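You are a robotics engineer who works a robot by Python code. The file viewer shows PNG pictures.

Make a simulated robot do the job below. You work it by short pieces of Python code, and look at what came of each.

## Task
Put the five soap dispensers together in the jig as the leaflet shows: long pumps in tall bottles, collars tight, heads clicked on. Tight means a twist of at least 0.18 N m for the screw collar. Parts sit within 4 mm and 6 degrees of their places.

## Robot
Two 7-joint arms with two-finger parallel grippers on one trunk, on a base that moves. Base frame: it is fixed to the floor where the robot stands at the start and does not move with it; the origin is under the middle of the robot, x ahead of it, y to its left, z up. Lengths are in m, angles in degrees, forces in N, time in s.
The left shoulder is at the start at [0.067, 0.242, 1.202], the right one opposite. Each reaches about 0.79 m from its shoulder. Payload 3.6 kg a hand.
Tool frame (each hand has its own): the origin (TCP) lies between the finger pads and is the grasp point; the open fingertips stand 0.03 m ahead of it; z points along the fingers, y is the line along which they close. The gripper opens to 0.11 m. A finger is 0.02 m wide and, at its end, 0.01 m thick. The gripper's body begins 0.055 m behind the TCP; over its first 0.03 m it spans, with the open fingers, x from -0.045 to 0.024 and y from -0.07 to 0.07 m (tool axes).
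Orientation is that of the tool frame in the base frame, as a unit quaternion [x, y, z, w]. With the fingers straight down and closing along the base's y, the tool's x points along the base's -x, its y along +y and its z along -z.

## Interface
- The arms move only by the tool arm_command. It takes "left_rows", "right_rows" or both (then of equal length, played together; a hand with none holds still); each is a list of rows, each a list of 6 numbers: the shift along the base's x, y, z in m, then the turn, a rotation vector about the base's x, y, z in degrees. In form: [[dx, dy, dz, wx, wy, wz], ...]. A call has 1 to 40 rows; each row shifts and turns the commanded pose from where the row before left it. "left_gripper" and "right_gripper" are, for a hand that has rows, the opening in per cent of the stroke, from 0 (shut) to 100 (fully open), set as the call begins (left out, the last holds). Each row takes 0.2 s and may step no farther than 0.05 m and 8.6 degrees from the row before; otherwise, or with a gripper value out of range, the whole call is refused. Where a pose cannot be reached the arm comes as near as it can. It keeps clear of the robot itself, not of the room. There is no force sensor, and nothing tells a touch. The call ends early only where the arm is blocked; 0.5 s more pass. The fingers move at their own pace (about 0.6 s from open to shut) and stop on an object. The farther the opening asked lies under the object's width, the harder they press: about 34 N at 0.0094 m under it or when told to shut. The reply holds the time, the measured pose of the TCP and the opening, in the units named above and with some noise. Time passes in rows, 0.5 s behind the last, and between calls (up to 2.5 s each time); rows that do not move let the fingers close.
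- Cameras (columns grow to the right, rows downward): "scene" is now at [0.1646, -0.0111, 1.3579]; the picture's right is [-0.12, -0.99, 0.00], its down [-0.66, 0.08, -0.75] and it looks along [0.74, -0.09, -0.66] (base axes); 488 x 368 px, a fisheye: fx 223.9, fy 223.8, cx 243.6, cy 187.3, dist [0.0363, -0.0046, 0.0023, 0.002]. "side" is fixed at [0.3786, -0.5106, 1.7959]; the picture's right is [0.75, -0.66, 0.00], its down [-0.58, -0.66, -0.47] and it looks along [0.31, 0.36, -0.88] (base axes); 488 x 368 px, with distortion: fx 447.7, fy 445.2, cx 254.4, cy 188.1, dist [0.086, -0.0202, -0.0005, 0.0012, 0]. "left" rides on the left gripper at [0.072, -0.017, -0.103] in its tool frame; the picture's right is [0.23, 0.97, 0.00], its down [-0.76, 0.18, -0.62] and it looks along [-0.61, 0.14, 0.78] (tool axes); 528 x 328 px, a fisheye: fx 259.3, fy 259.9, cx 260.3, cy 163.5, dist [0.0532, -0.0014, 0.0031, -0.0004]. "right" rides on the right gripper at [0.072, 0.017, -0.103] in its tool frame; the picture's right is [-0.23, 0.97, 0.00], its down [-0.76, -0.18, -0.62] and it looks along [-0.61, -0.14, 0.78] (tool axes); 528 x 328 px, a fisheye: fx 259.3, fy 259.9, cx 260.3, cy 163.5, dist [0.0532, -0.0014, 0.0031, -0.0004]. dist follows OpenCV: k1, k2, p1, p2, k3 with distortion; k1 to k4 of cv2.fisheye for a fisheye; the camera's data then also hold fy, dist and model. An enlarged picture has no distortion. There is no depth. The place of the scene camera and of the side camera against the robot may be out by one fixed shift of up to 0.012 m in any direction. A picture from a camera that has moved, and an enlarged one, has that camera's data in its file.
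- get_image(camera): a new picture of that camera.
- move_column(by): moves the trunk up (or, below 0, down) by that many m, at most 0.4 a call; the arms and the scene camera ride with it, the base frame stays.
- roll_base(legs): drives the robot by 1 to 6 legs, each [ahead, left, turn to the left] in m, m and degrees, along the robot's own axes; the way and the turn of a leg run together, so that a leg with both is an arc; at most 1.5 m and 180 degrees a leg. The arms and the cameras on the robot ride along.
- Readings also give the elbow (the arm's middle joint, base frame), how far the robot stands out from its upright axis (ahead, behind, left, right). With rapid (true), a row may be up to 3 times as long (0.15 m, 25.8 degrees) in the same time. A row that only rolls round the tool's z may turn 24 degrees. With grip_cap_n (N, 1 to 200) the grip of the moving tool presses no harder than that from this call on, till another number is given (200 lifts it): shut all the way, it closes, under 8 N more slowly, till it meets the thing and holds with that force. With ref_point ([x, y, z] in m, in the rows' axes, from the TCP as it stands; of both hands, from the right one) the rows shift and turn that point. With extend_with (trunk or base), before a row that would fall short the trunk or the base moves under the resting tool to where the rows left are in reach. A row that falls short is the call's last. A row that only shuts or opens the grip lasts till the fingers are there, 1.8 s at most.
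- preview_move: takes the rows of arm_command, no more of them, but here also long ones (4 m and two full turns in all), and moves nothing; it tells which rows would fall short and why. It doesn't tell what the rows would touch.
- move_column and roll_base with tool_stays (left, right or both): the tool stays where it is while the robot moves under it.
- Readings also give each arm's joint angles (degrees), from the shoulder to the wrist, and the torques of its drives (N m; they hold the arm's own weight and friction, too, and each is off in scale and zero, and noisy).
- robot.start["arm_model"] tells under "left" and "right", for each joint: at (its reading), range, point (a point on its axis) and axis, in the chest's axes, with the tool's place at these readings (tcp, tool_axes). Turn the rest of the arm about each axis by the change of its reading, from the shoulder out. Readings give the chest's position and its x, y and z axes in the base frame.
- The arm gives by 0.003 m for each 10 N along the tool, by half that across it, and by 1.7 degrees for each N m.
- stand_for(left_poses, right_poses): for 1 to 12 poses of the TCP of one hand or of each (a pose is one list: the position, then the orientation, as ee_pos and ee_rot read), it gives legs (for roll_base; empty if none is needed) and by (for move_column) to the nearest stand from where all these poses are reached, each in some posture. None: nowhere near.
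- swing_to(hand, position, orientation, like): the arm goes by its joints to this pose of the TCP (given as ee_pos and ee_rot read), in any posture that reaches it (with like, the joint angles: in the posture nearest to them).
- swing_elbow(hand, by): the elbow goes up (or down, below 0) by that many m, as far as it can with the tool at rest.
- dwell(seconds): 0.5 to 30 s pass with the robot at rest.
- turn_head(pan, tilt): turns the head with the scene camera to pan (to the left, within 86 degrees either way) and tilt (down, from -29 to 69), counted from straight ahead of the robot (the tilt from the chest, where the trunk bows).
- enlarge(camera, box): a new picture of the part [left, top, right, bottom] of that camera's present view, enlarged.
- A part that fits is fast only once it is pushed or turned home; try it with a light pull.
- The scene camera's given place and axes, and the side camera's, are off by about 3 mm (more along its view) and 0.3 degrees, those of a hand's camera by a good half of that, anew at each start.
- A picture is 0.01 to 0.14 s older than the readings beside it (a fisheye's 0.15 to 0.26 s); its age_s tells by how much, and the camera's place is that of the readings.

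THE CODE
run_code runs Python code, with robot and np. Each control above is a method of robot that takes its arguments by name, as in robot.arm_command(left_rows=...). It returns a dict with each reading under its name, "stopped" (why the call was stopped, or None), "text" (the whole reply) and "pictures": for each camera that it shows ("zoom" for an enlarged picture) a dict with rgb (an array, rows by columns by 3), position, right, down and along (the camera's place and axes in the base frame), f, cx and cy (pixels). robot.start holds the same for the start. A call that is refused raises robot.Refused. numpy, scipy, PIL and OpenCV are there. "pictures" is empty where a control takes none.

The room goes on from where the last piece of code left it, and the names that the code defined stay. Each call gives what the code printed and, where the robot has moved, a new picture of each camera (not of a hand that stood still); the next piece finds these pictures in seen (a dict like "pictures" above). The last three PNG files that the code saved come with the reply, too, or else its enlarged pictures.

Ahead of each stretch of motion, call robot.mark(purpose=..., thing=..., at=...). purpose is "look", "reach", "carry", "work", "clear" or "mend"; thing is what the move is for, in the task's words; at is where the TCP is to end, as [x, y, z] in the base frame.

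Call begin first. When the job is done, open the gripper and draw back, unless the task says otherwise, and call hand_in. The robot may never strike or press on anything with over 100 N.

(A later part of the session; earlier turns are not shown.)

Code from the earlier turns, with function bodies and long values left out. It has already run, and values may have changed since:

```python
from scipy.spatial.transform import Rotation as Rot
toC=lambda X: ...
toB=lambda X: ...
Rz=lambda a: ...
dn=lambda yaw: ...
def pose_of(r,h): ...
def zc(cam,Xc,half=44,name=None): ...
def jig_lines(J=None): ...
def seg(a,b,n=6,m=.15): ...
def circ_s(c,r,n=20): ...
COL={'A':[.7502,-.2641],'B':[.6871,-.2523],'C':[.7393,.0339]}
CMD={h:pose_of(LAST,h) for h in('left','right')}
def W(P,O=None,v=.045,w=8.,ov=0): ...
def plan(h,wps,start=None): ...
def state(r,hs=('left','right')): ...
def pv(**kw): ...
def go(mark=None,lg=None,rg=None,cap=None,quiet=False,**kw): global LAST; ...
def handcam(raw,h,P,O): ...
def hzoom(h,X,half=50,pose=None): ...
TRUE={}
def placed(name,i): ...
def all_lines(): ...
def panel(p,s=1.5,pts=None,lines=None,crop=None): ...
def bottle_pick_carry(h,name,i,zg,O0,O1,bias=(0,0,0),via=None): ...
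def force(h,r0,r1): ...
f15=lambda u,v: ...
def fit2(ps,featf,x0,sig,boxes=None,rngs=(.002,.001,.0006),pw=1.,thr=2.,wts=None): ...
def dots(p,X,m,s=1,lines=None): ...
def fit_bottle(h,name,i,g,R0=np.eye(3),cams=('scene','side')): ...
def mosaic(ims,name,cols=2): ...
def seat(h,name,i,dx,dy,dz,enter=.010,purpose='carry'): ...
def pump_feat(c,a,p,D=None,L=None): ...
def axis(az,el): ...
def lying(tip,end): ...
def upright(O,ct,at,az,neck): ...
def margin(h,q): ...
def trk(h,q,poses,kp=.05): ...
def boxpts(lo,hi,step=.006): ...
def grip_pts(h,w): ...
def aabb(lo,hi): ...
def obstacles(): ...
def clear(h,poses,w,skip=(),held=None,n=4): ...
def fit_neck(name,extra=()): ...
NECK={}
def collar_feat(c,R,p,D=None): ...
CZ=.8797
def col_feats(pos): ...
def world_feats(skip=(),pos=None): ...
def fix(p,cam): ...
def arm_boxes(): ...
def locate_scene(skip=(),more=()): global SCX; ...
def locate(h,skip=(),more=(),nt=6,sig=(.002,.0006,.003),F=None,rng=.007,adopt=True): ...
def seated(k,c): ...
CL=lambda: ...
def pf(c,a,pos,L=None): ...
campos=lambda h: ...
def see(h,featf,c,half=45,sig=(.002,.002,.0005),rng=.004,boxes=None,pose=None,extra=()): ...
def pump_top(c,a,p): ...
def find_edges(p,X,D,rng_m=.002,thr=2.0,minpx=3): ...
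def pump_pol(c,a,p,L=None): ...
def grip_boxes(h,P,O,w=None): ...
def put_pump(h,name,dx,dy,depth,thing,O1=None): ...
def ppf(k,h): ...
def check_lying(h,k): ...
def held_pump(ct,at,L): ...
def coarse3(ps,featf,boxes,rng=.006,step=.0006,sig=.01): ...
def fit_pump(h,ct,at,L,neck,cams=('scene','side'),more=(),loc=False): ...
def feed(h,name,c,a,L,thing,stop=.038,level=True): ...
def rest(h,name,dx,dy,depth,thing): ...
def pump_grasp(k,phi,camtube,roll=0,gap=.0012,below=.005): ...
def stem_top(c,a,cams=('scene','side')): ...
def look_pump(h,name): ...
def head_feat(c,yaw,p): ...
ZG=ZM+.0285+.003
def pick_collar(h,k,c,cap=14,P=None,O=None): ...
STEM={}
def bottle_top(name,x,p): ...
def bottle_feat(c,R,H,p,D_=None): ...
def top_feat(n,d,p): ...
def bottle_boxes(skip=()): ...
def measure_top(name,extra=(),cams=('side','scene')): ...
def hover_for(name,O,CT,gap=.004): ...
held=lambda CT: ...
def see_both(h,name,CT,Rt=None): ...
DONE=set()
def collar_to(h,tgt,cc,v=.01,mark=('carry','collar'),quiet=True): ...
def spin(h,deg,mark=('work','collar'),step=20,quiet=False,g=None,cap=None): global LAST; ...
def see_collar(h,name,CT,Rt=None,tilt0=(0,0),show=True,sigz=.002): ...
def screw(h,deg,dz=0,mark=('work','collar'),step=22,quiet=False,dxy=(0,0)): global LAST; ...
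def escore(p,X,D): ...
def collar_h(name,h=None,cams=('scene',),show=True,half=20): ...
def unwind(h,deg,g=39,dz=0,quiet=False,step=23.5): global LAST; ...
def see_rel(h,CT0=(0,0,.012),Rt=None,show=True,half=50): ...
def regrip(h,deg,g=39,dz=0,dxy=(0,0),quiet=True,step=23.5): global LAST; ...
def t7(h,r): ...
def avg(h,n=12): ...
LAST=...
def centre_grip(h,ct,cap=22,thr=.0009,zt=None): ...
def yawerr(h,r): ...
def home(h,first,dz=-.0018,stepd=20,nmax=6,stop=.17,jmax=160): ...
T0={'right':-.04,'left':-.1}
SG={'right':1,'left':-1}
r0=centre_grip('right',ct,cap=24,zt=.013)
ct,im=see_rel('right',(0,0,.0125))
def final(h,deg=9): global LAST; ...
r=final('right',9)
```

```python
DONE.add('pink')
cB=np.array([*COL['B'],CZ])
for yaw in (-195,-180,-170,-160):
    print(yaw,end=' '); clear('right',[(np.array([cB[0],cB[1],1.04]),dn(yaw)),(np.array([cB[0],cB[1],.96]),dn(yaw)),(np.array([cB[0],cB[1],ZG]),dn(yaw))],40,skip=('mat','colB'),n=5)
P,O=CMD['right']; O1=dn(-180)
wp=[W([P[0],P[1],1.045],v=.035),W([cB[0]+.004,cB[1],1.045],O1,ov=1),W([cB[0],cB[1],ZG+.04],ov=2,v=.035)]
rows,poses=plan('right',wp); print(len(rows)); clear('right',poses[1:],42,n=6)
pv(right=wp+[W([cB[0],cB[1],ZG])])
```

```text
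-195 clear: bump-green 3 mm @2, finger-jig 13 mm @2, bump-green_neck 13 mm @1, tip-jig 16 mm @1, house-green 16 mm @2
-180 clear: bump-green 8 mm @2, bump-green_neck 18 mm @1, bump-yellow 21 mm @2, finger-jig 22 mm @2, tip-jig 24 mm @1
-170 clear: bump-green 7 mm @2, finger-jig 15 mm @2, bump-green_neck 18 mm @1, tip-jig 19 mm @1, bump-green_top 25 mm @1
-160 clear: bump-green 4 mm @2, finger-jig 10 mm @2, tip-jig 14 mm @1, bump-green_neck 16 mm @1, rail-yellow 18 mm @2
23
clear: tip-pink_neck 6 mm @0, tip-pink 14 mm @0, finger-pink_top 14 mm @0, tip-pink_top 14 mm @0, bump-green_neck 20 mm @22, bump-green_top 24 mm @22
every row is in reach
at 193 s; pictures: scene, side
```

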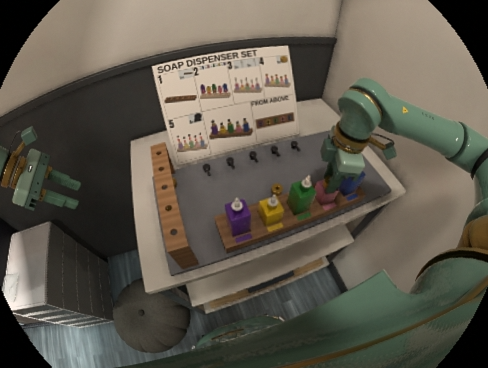

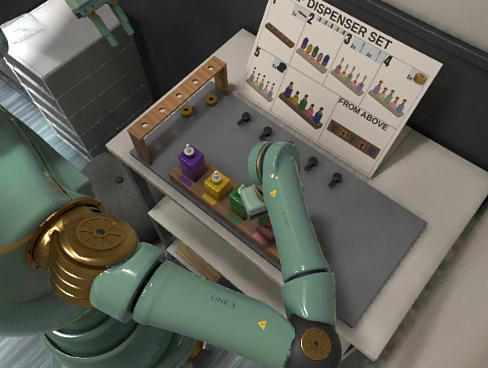

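```python
wp=[W([P[0],P[1],1.04],dn(-262),v=.02),W([cB[0]+.004,cB[1],1.04],dn(-186),ov=1),W([cB[0],cB[1],ZG+.04],O1,ov=2,v=.035)]
rows,poses=plan('right',wp); print(len(rows)); m=clear('right',poses[1:],41,n=6); assert m>0.002
go(('clear','collar'),rg=41,right=[],quiet=True)
go(('reach','collar'),right=wp)
ps=locate('right',sig=(.002,.001,.003))
dx,im=see('right',lambda x,p:collar_feat(cB+x,np.eye(3),p),cB,half=45,pose=TRUE['right'])
mosaic([im,panel(zc('scene',NECK['pink'],24),1,lines=jig_lines()),panel(zc('side',NECK['green']+[.03,0,0],40),1,lines=jig_lines())]+[panel(q,1,lines=jig_lines()) for q in ps[:3]],'m',3)
```

```text
20
clear: tip-pink_neck 6 mm @0, tip-pink 9 mm @0, finger-pink_top 14 mm @0, tip-pink_top 14 mm @0, bump-green_neck 20 mm @19, finger-pink_neck 21 mm @0
rows 20 t 198.6 chest z 1.2084
right P [ 0.6866 -0.2535  0.9358] dP mm [-2.1 -0.4  0.3] dR [0.  0.2 0.3] grip 0.0407 
   q [79.7, 51.3, -83.0, 113.2, -136.7, 106.8, 26.7] tau [13.4, 0.78, 6.81, 1.76, -0.12, -0.1, -0.02] elbow [ 0.524 -0.491  1.143]
right true-cmd mm [-0.3  0.   0.6] deg [0.01 0.21 0.27] {'n': 38, 'med': 0.42, 'inl': 0.92} | reading-true [-1.8 -0.5 -0.3] | cam-true [-1.5  0.1  0.2]
seen shift mm [0. 0. 0.] [(38, 0.5)]
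at 199 s; pictures: scene, right, side, m.png
```

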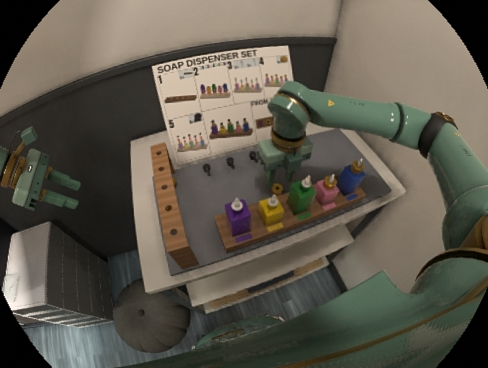

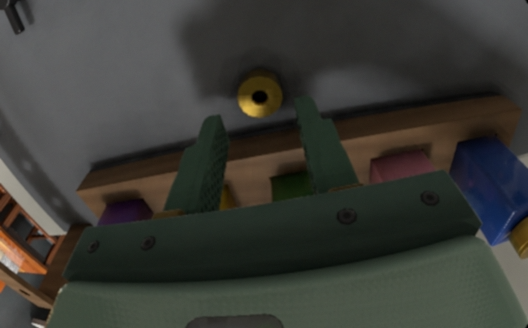

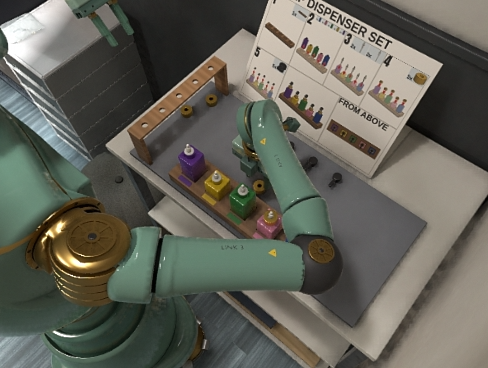

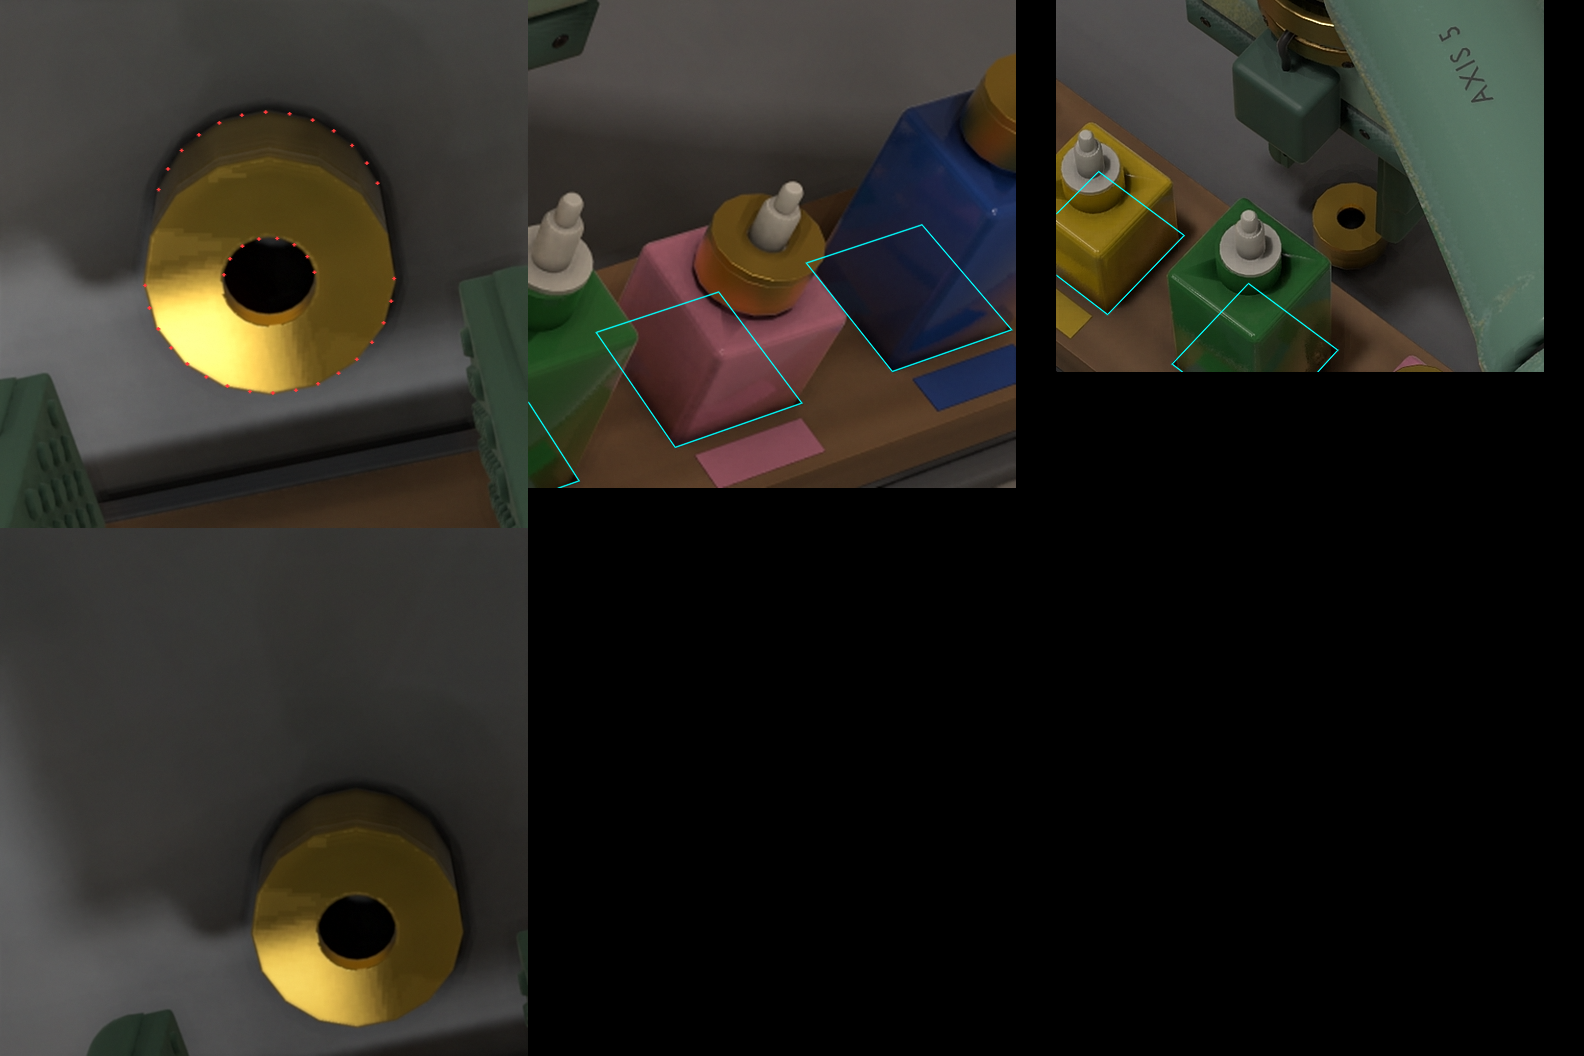

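```python
r0=LAST
dx,im=pick_collar('right','B',cB,P=[cB[0],cB[1],ZG-.0008])
state(LAST,['right']); print(force('right',r0,LAST))
ct,im2=see_rel('right',(0,0,.015))
mosaic([im2,panel(zc('side',NECK['green']+[.03,0,-.02],40),1)],'m',2)
```

```text
seen shift mm [ 1.8  1.  -1.8] [(38, 0.98)]
collar in tool [ 0.0018 -0.001   0.0168]
right P [ 0.6853 -0.2547  0.8951] dP mm [-3.4 -1.6  0.4] dR [0.  0.2 0.2] grip 0.0407 
   q [74.7, 50.3, -84.1, 110.5, -138.9, 101.6, 28.0] tau [13.39, 1.08, 6.46, 1.94, -0.15, -0.03, 0.03] elbow [ 0.521 -0.485  1.124]
[0.2 0.5 0.1]
seen shift mm [ 1.3  1.2 -2.8] [(38, 0.68)]
collar in tool mm [ 1.3 -1.2 17.8]
at 200 s; pictures: scene, right, side, m.png
```

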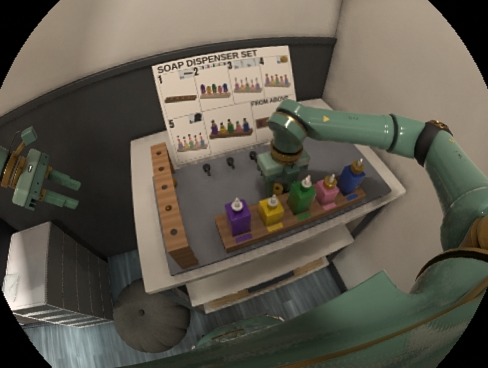

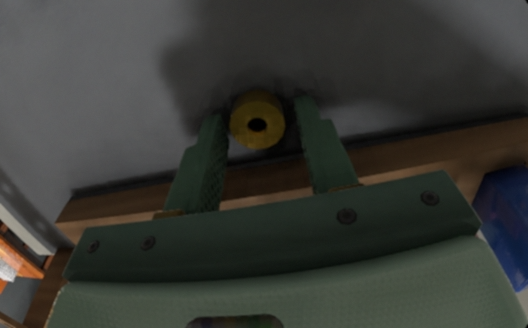

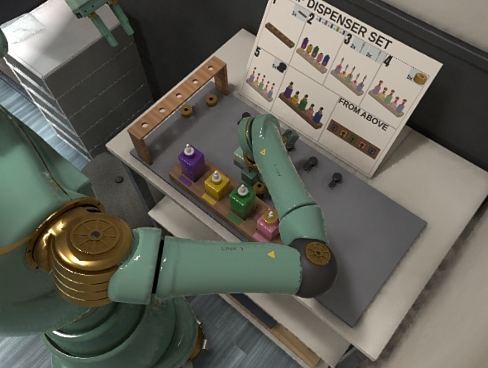

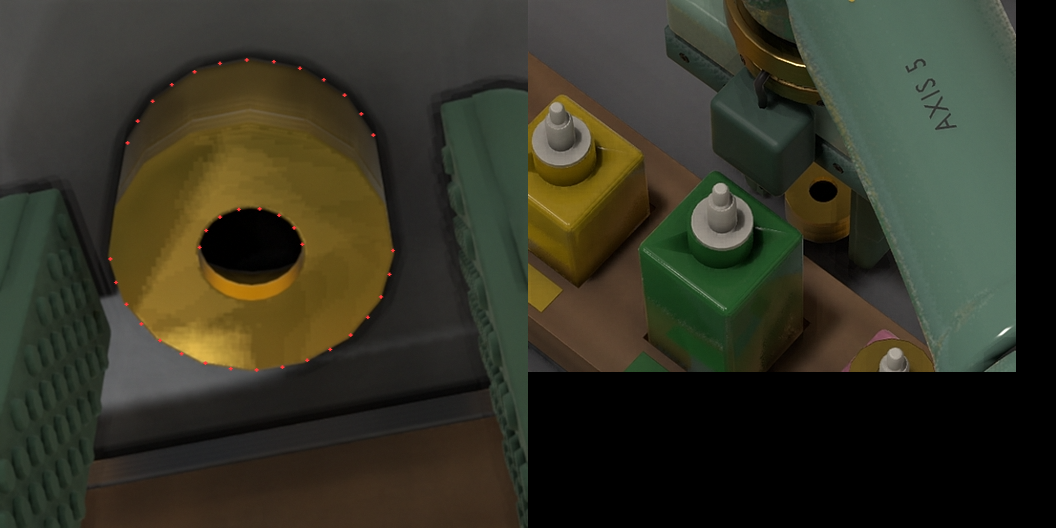

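```python
P,O=CMD['right']
go(('reach','collar'),quiet=True,right=[W(P+O@[.0014,-.0011,.002],v=.01)])
r=go(rg=0,cap=22,right=[],quiet=True); print(r['right_grip_width'])
COL.pop('B'); CT=np.array([0.0,0,.0148]); CMD['right']=(np.array([cB[0],cB[1],CZ+.0148]),O)
P,O=CMD['right']; O1=dn(-135); H_=hover_for('green',O1,CT,gap=.005)
wp=[W([P[0]+.003,P[1],.99],v=.04),W([P[0]+.003,P[1],1.06],dn(-158),ov=2,v=.04),W([H_[0],H_[1],1.062],O1,ov=1,v=.04),W(H_,ov=1,v=.02)]
rows,poses=plan('right',wp); print(len(rows)); m=clear('right',poses[1:],30,held=held(CT),n=6)
assert m>.002
go(('carry','collar'),right=wp)
CT,cc=see_both('right','green',CT)
```

```text
0.0288
12
clear: held-green_top 8 mm @11, bump-green 9 mm @0, tip-green_top 9 mm @11, held-mat 12 mm @0, tip-mat 12 mm @0, bump-green_neck 18 mm @0
rows 12 t 204.5 chest z 1.2084
right P [ 0.613  -0.2689  1.0431] dP mm [ 0.2  1.3 -0.8] dR [-0.2  0.2  0.3] grip 0.0288 
   q [97.8, 62.0, -84.4, 131.8, -124.4, 115.9, -14.4] tau [11.6, 0.1, 6.06, 0.01, -0.09, -0.15, 0.0] elbow [ 0.486 -0.526  1.21 ]
right true-cmd mm [ 1.8  2.4 -0.8] deg [-0.11  0.07  0.21] {'n': 333, 'med': 0.73, 'inl': 0.77} | reading-true [-1.6 -1.1 -0. ] | cam-true [-2.2 -0.7 -0.7]
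seen shift mm [-1.3 -1.   1.6] [(33, 1.33)]
collar in tool [-0.0017 -0.0002  0.0132] | collar-stem mm [ 0.4  1.3 46.3] collar-neck [ 0.3  0.1 46.3]
at 204 s; pictures: scene, right, side, m.png
```

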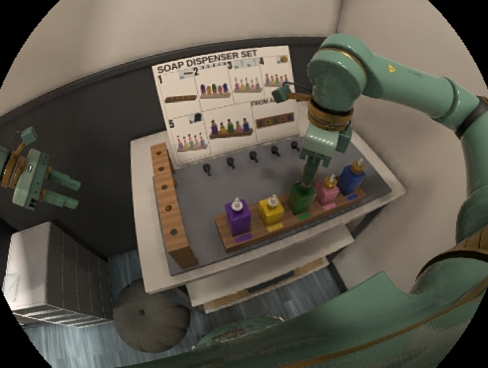

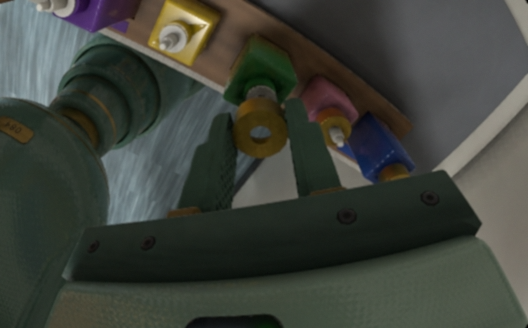

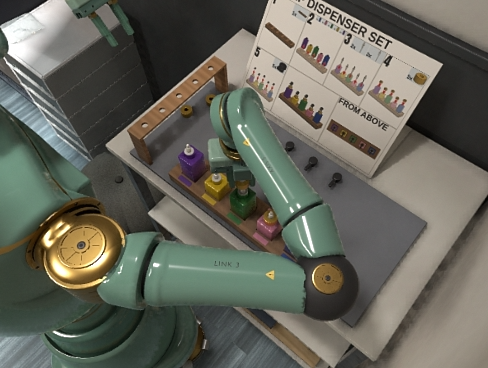

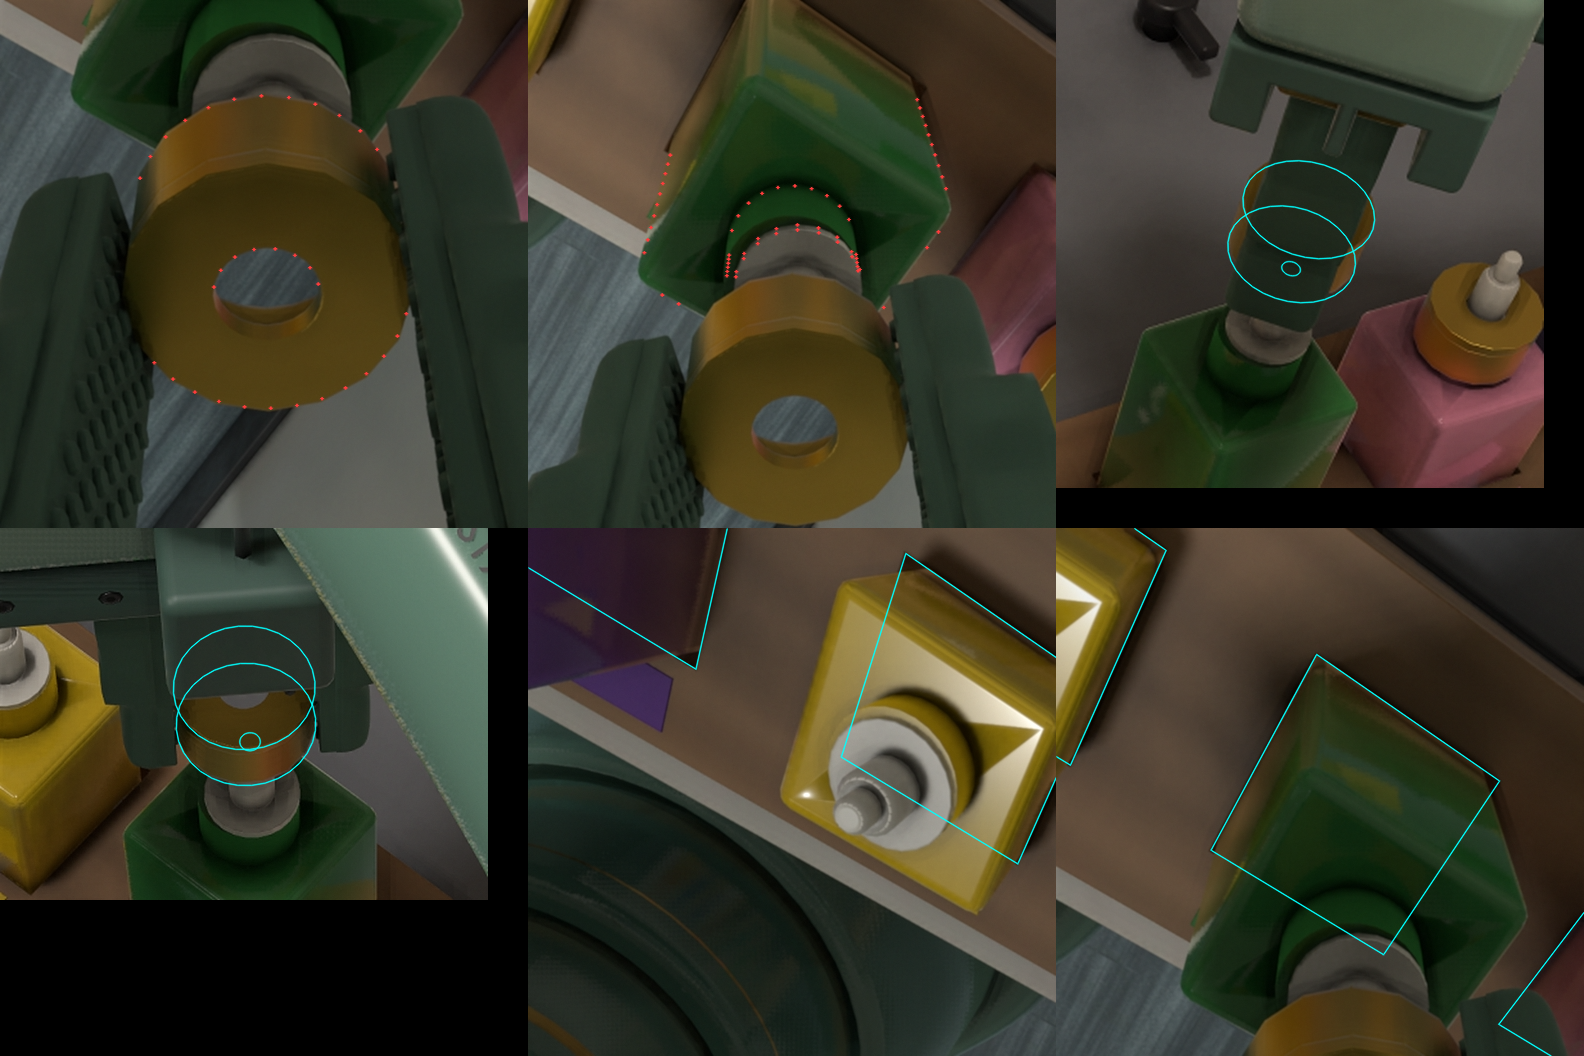

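```python
tgt=NECK['green']+.5*(STEM['green']-NECK['green'])+[.0009,.0009,.0185]
r0=LAST
r=collar_to('right',tgt,cc,v=.012,quiet=False); print(force('right',r0,r))
CT,cc=see_both('right','green',CT)
```

```text
rows 4 t 205.5 chest z 1.2085
right P [ 0.6134 -0.2702  1.0163] dP mm [-1.7 -2.5  1. ] dR [-0.2  0.2  0.3] grip 0.0288 
   q [94.0, 62.2, -86.0, 131.8, -127.1, 112.3, -13.0] tau [10.38, -0.12, 5.15, 0.51, -0.14, -0.13, -0.05] elbow [ 0.485 -0.526  1.198]
[-0.   0.1  3.7]
right true-cmd mm [ 0.1 -1.2  2.5] deg [-0.06  0.11  0.21] {'n': 472, 'med': 0.63, 'inl': 0.77} | reading-true [-1.8 -1.3 -1.5] | cam-true [-0.6  0.9 -2.3]
seen shift mm [0.4 0.3 0.8] [(33, 0.87)]
collar in tool [-0.0012 -0.0001  0.0124] | collar-stem mm [ 1.5  0.5 21.8] collar-neck [ 1.4 -0.6 21.8]
at 205 s; pictures: scene, right, side, m.png
```

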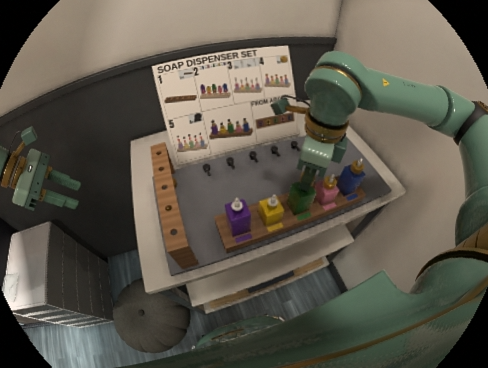

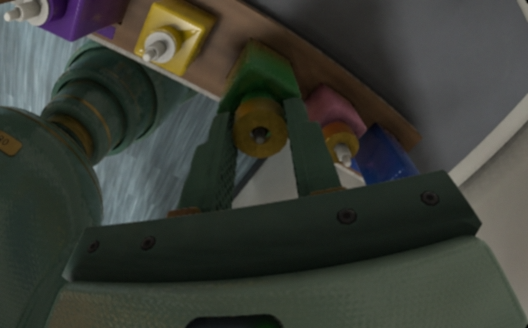

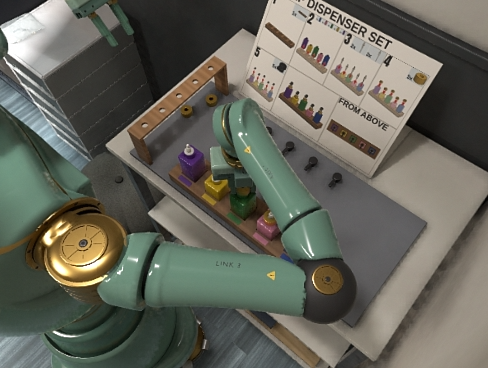

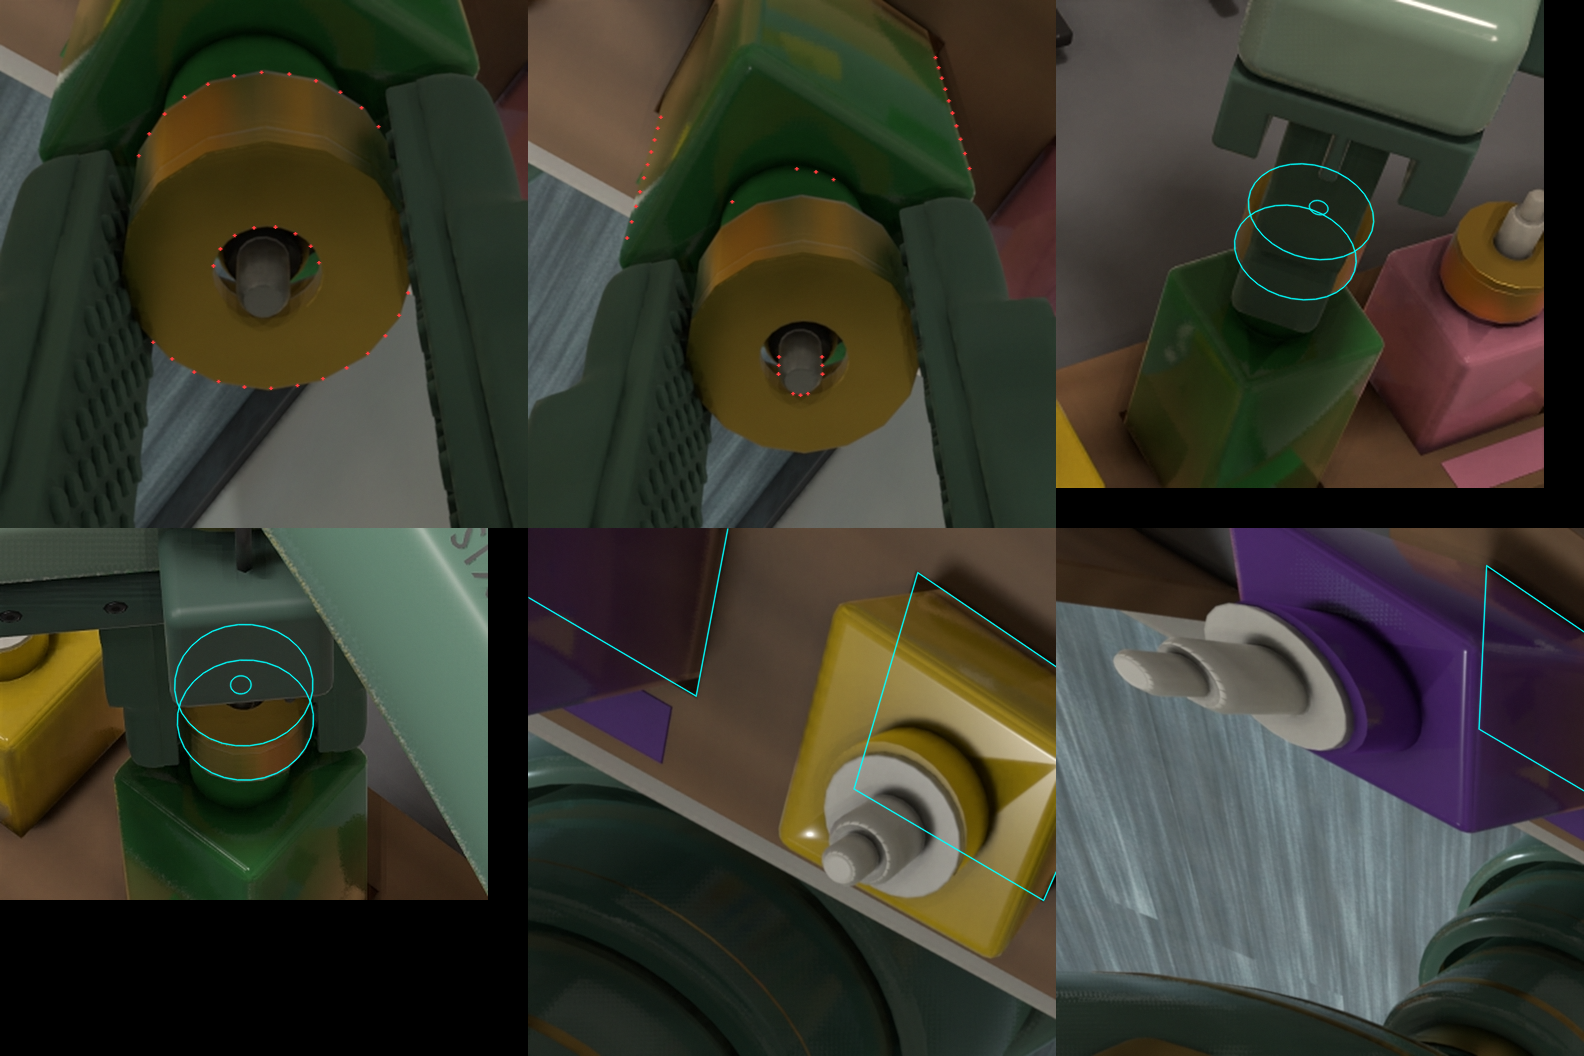

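```python
r0=LAST; P,O=CMD['right']
r=go(('carry','collar'),right=[W(P+[-.0011,.0008,-.003],v=.004)]); print(force('right',r0,r))
CT,cc=see_both('right','green',CT)
```

```text
rows 1 t 205.9 chest z 1.2088
right P [ 0.6126 -0.2684  1.0151] dP mm [-1.6 -0.4  0.3] dR [-0.2 -0.1  0.2] grip 0.0288 
   q [93.9, 62.2, -86.0, 132.1, -127.4, 112.3, -12.6] tau [7.9, -0.96, 3.14, 0.72, 0.22, 0.03, -0.06] elbow [ 0.483 -0.528  1.199]
[ 1.6 -1.   7.1]
right true-cmd mm [ 1.5 -0.3  0.7] deg [-0.08 -0.04  0.16] {'n': 362, 'med': 0.57, 'inl': 0.77} | reading-true [-3.  -0.1 -0.4] | cam-true [-2.5  0.4  0.2]
seen shift mm [0.1 0.  0.2] [(33, 1.03)]
collar in tool [-0.0011 -0.0001  0.0122] | collar-stem mm [ 2.   1.1 19.7] collar-neck [ 1.9 -0.1 19.7]
at 206 s; pictures: scene, side, m.png
```

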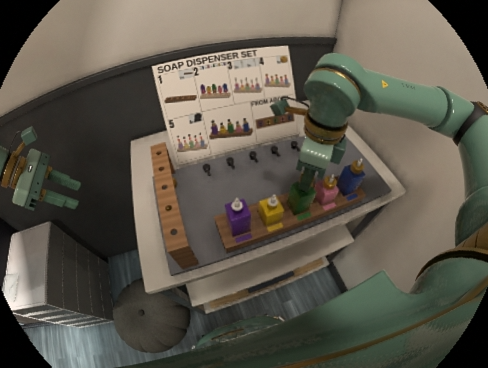

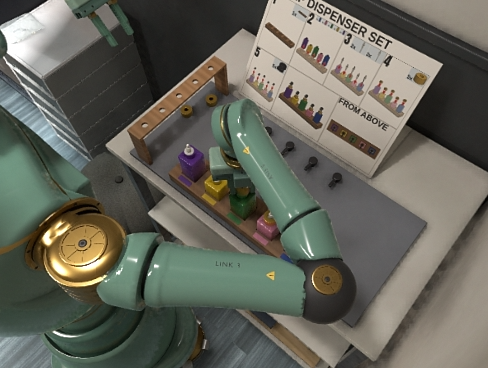

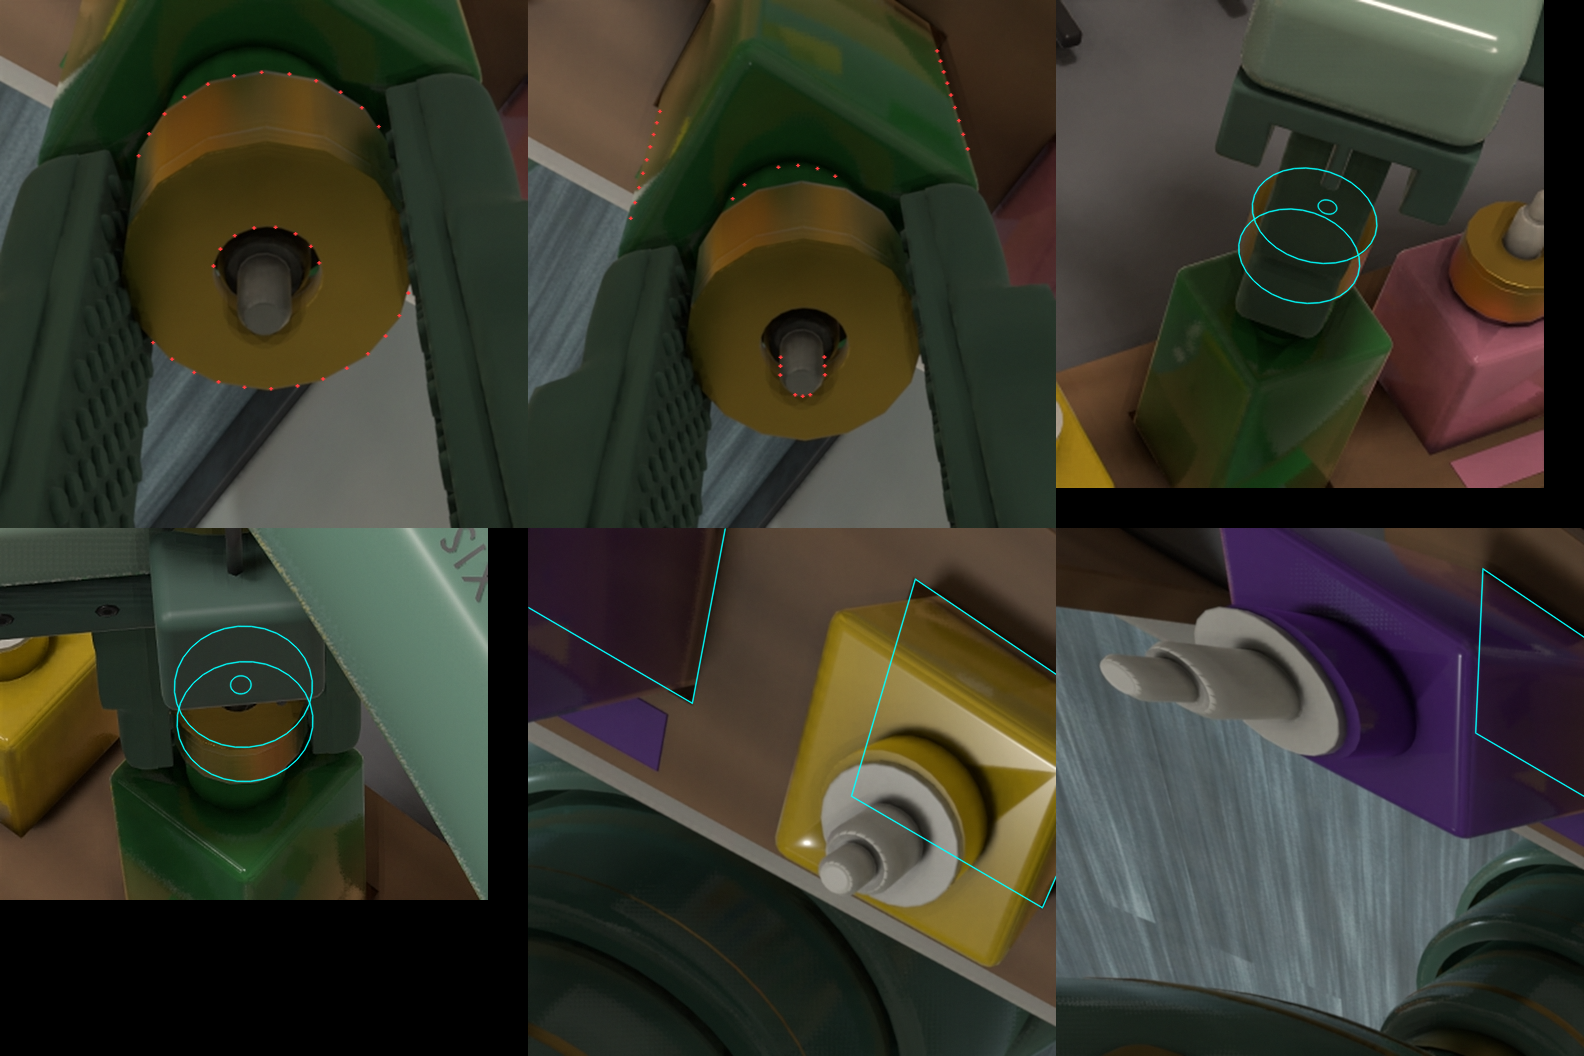

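```python
r0=LAST; P,O=CMD['right']
r=go(('carry','collar'),right=[W(P+[-.0003,0,.003],v=.004),W(P+[-.0021,-.0008,.003],v=.004)]); print(force('right',r0,r))
CT,cc=see_both('right','green',CT)
```

```text
rows 2 t 206.7 chest z 1.2078
right P [ 0.6116 -0.2688  1.0169] dP mm [-1.9  0.3 -1.6] dR [-0.1 -0.   0.2] grip 0.0288 
   q [94.0, 62.5, -85.9, 132.6, -127.2, 112.4, -12.5] tau [9.23, 0.15, 4.88, 0.9, 0.18, 0.1, -0.05] elbow [ 0.484 -0.528  1.2  ]
[ 0.1  0.9 -5.9]
right true-cmd mm [ 0.1  1.2 -2.4] deg [-0.13 -0.1   0.26] {'n': 378, 'med': 0.69, 'inl': 0.77} | reading-true [-2.  -0.9  0.8] | cam-true [-1.9  0.6 -1.5]
seen shift mm [0.  0.  0.1] [(33, 1.02)]
collar in tool [-0.0011 -0.0001  0.0122] | collar-stem mm [ 0.   1.5 20.4] collar-neck [-0.1  0.3 20.4]
at 207 s; pictures: scene, side, m.png
```

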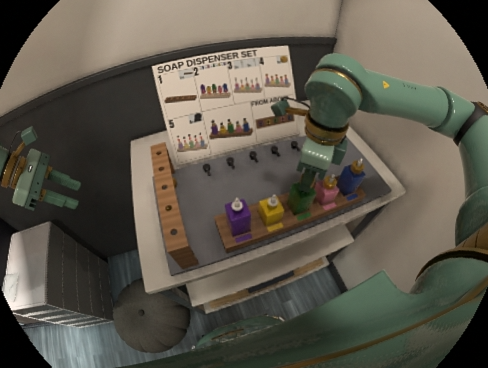

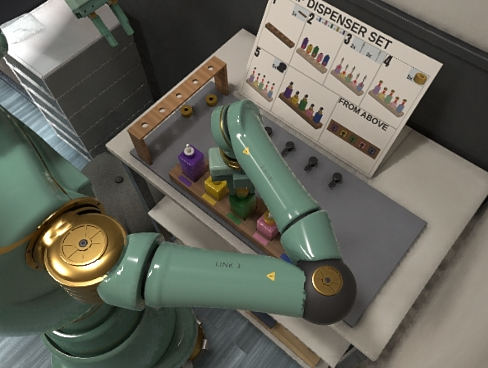

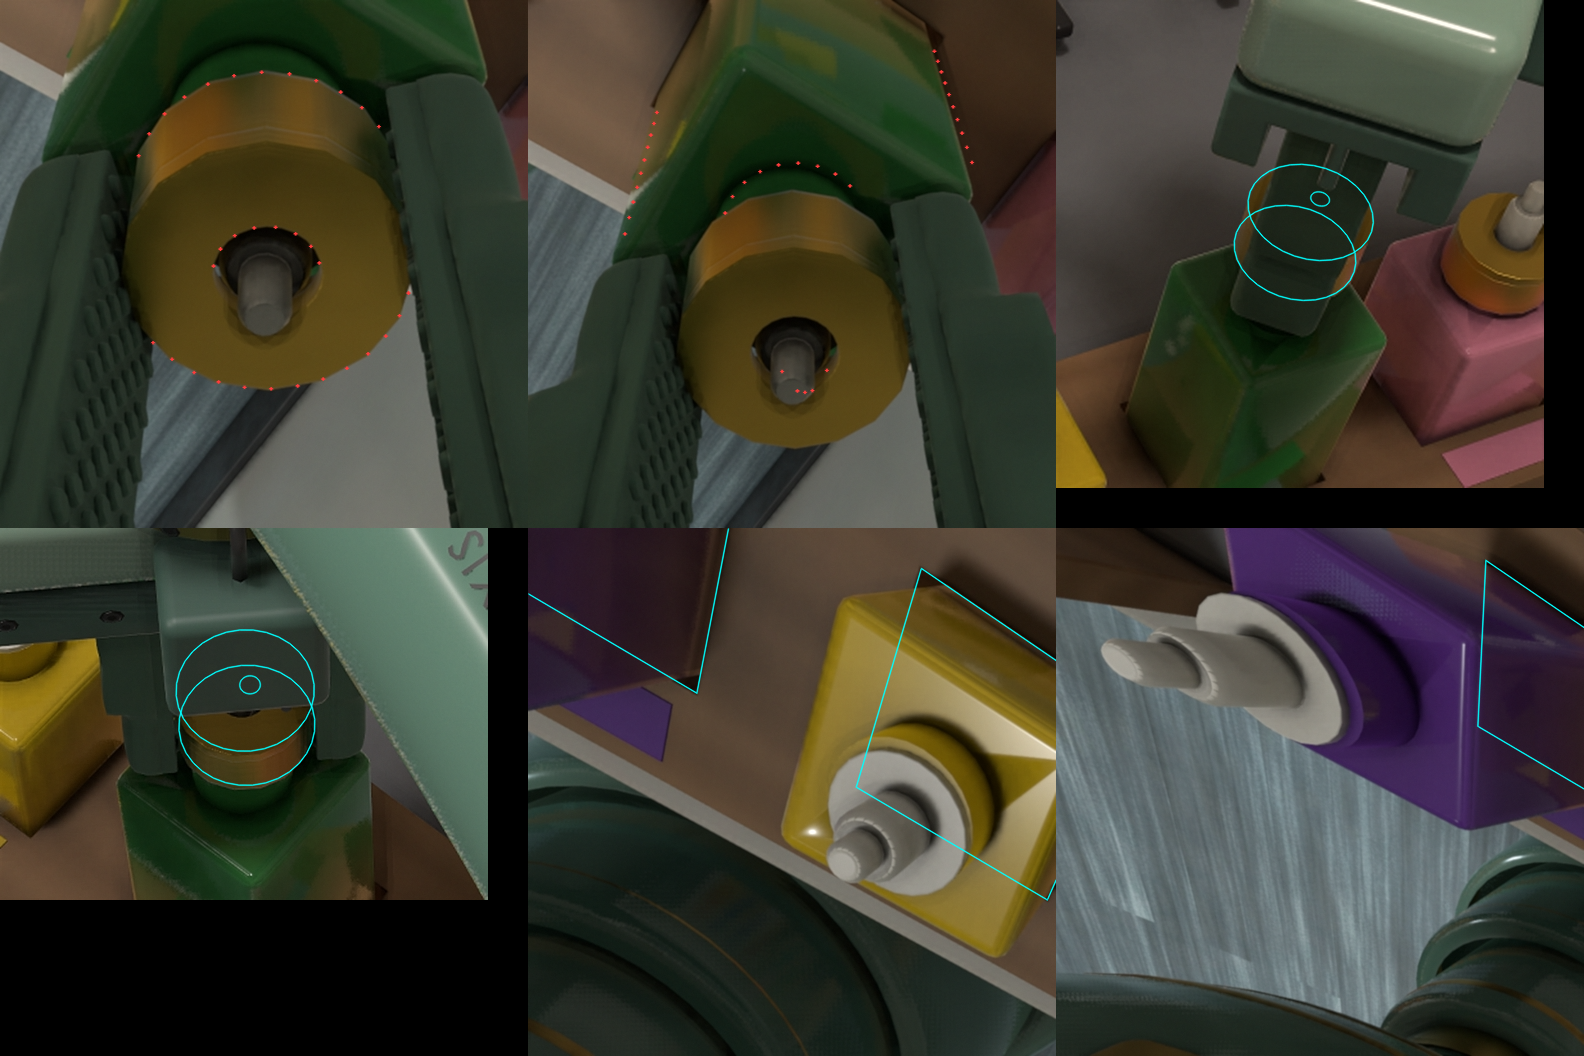

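```python
def pump_rel(h,name,CT,Rt=None,zc_=None):
    """the pump's axis against the held collar; zc_: height of the collar's top over the neck"""
    P,O=CMD[h]; cc=P+O@CT; p=handcam(hzoom(h,cc,36),h,P,O)
    base=cc-[0,0,zc_]
    def ff(x,p):
        top=base+[x[0],x[1],.0245]; o=toC(p['position'])-top; u=np.r_[o[:2]/np.linalg.norm(o[:2]),0]; w=np.array([-u[1],u[0],0])
        X,D=circ_s(top-[0,0,.0004],.0026,20); m=(X-top)@u<-.0005
        Xs=[X];Ds=[D];ms=[m]
        for s in(1,-1):
            a,b=seg(top+s*w*.0028-[0,0,.001],top+s*w*.0028-[0,0,.005],5); Xs.append(a);Ds.append(b);ms.append(np.ones(5,bool))
        return np.concatenate(Xs),np.concatenate(Ds),np.concatenate(ms)
    g=np.arange(-.003,.00301,.0002); best=None
    for a in g:
        for b in g:
            X,D,m=ff([a,b],p); s=escore(p,X[m],D[m]).mean()
            if best is None or s>best[0]: best=(s,[a,b])
    x=np.array(best[1]); X,D,m=ff(x,p); print('pump-collar mm',np.round(x*1000,1),'score',round(best[0],1))
    return x,dots(p,X,m)
x,im0=pump_rel('right','green',CT,zc_=.0195)
r0=LAST; P,O=CMD['right']
r=go(('carry','collar'),right=[W(P+[0,0,.003],v=.004),W(P+[-.0013,-.0014,.003],v=.004)]); print(force('right',r0,r))
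CT,cc=see_both('right','green',CT)
x,im1=pump_rel('right','green',CT,zc_=cc[2]-NECK['green'][2])
mosaic([im0,im1],'m2')
```

```text
pump-collar mm [-1.6 -0.8] score 5.7
rows 2 t 207.4 chest z 1.2077
right P [ 0.6093 -0.2704  1.0172] dP mm [-3.  -1.1 -1.9] dR [-0.2  0.2  0.2] grip 0.0288 
   q [94.1, 63.0, -85.8, 133.0, -127.0, 112.4, -12.6] tau [11.16, -0.28, 6.03, 0.49, -0.06, -0.03, -0.07] elbow [ 0.479 -0.526  1.199]
[-1.2  0.3 -4.7]
right true-cmd mm [-0.4  0.7 -2.5] deg [-0.09  0.04  0.2 ] {'n': 383, 'med': 0.79, 'inl': 0.71} | reading-true [-2.6 -1.8  0.6] | cam-true [-3.3 -2.   1.2]
seen shift mm [0. 0. 0.] [(33, 0.7)]
collar in tool [-0.0011 -0.0001  0.0122] | collar-stem mm [-1.7  0.8 20.8] collar-neck [-1.8 -0.4 20.8]
pump-collar mm [2.4 0. ] score 5.2
at 207 s; pictures: scene, side, m.png, m2.png
```

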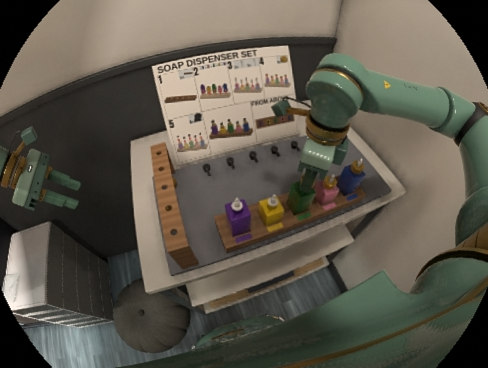

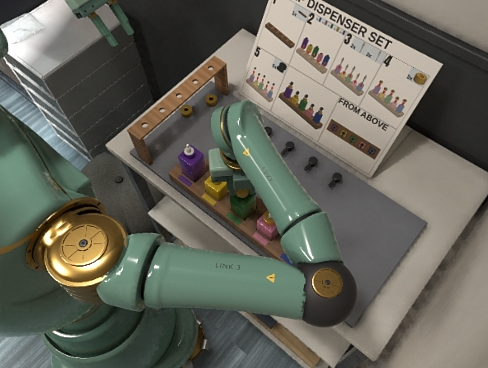

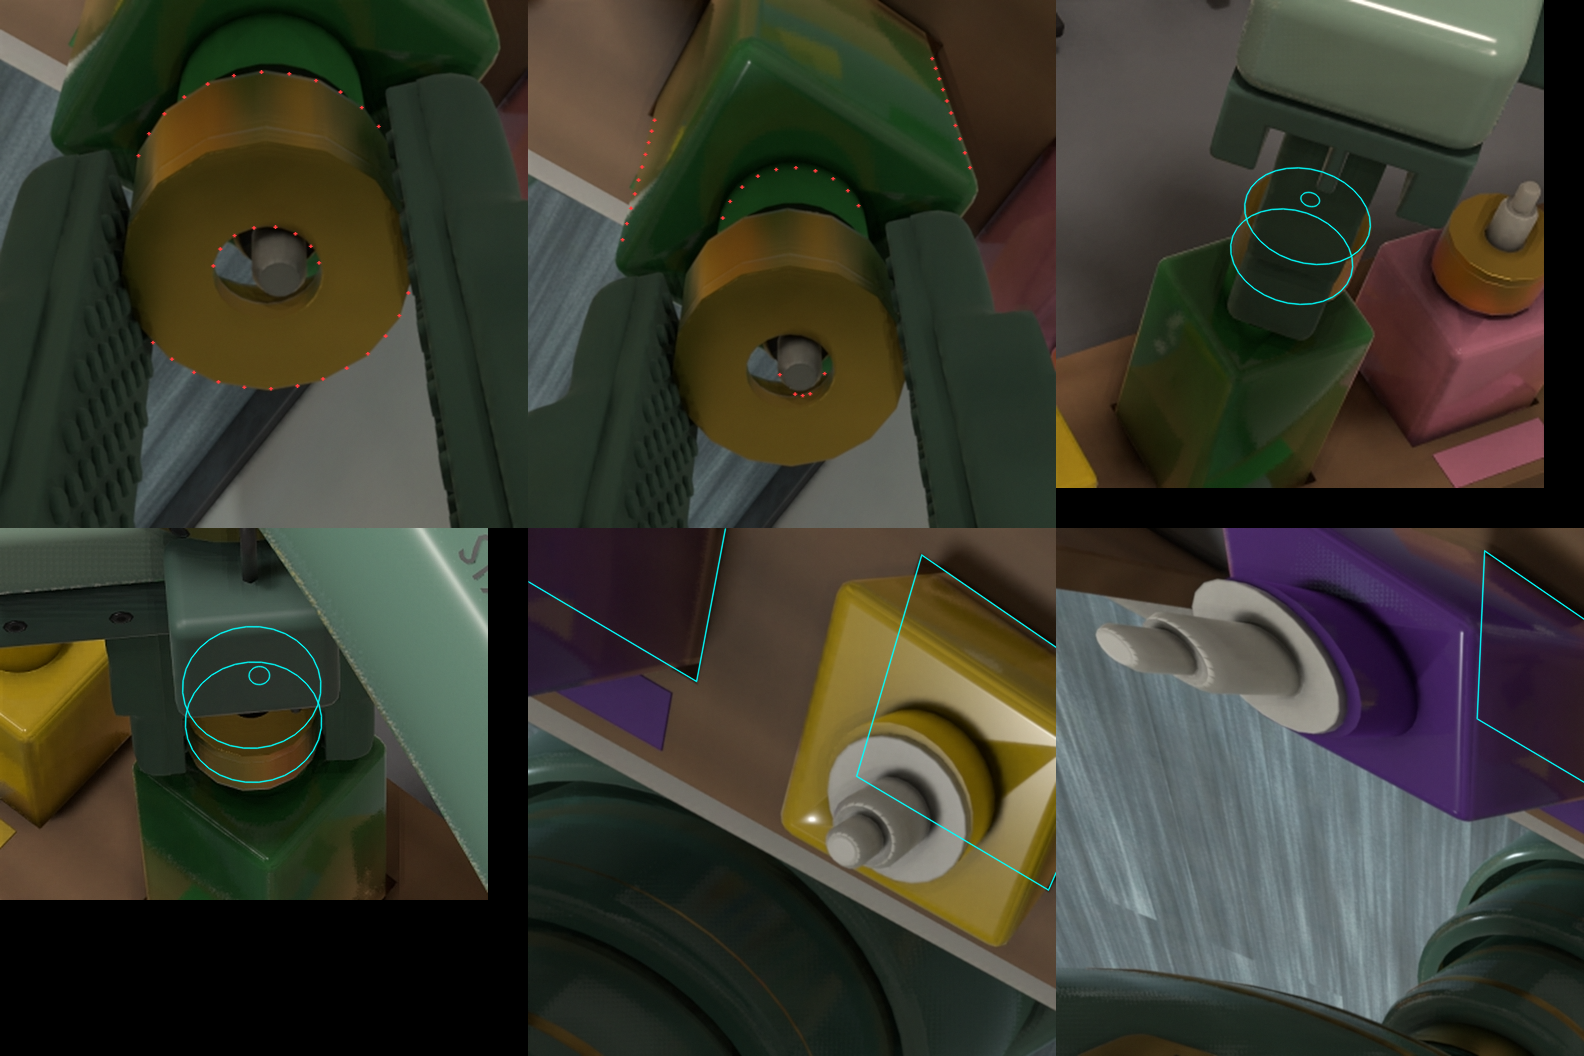

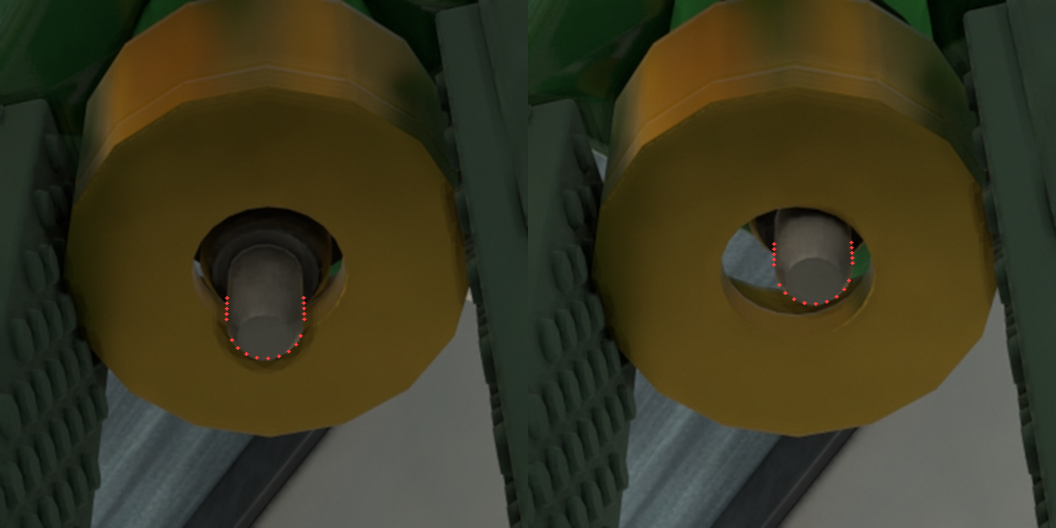

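```python
r0=LAST; P,O=CMD['right']
r=go(('carry','collar'),right=[W(P+[.0021,0,0],v=.004)]); print(force('right',r0,r))
CT,cc=see_both('right','green',CT)
x,im1=pump_rel('right','green',CT,zc_=.021)
mosaic([im1],'m2')
```

```text
rows 1 t 208.0 chest z 1.2078
right P [ 0.6111 -0.2715  1.0167] dP mm [-2.8 -2.9  0.1] dR [-0.2  0.2  0.3] grip 0.0288 
   q [94.1, 62.7, -85.8, 132.4, -127.0, 112.5, -13.0] tau [10.64, 0.31, 6.18, 0.38, -0.17, -0.11, -0.07] elbow [ 0.48 -0.53  1.2 ]
[-0.6  0.2  0.9]
right true-cmd mm [-1.7 -0.4  0.7] deg [-0.03  0.09  0.22] {'n': 355, 'med': 0.61, 'inl': 0.74} | reading-true [-1.2 -2.4 -0.6] | cam-true [-1.4 -1.   0. ]
seen shift mm [-0.  0.  0.] [(33, 0.72)]
collar in tool [-0.0011 -0.0001  0.0121] | collar-stem mm [-1.3  0.4 21.5] collar-neck [-1.4 -0.8 21.5]
pump-collar mm [1.6 0.2] score 5.3
at 208 s; pictures: scene, side, m.png, m2.png
```

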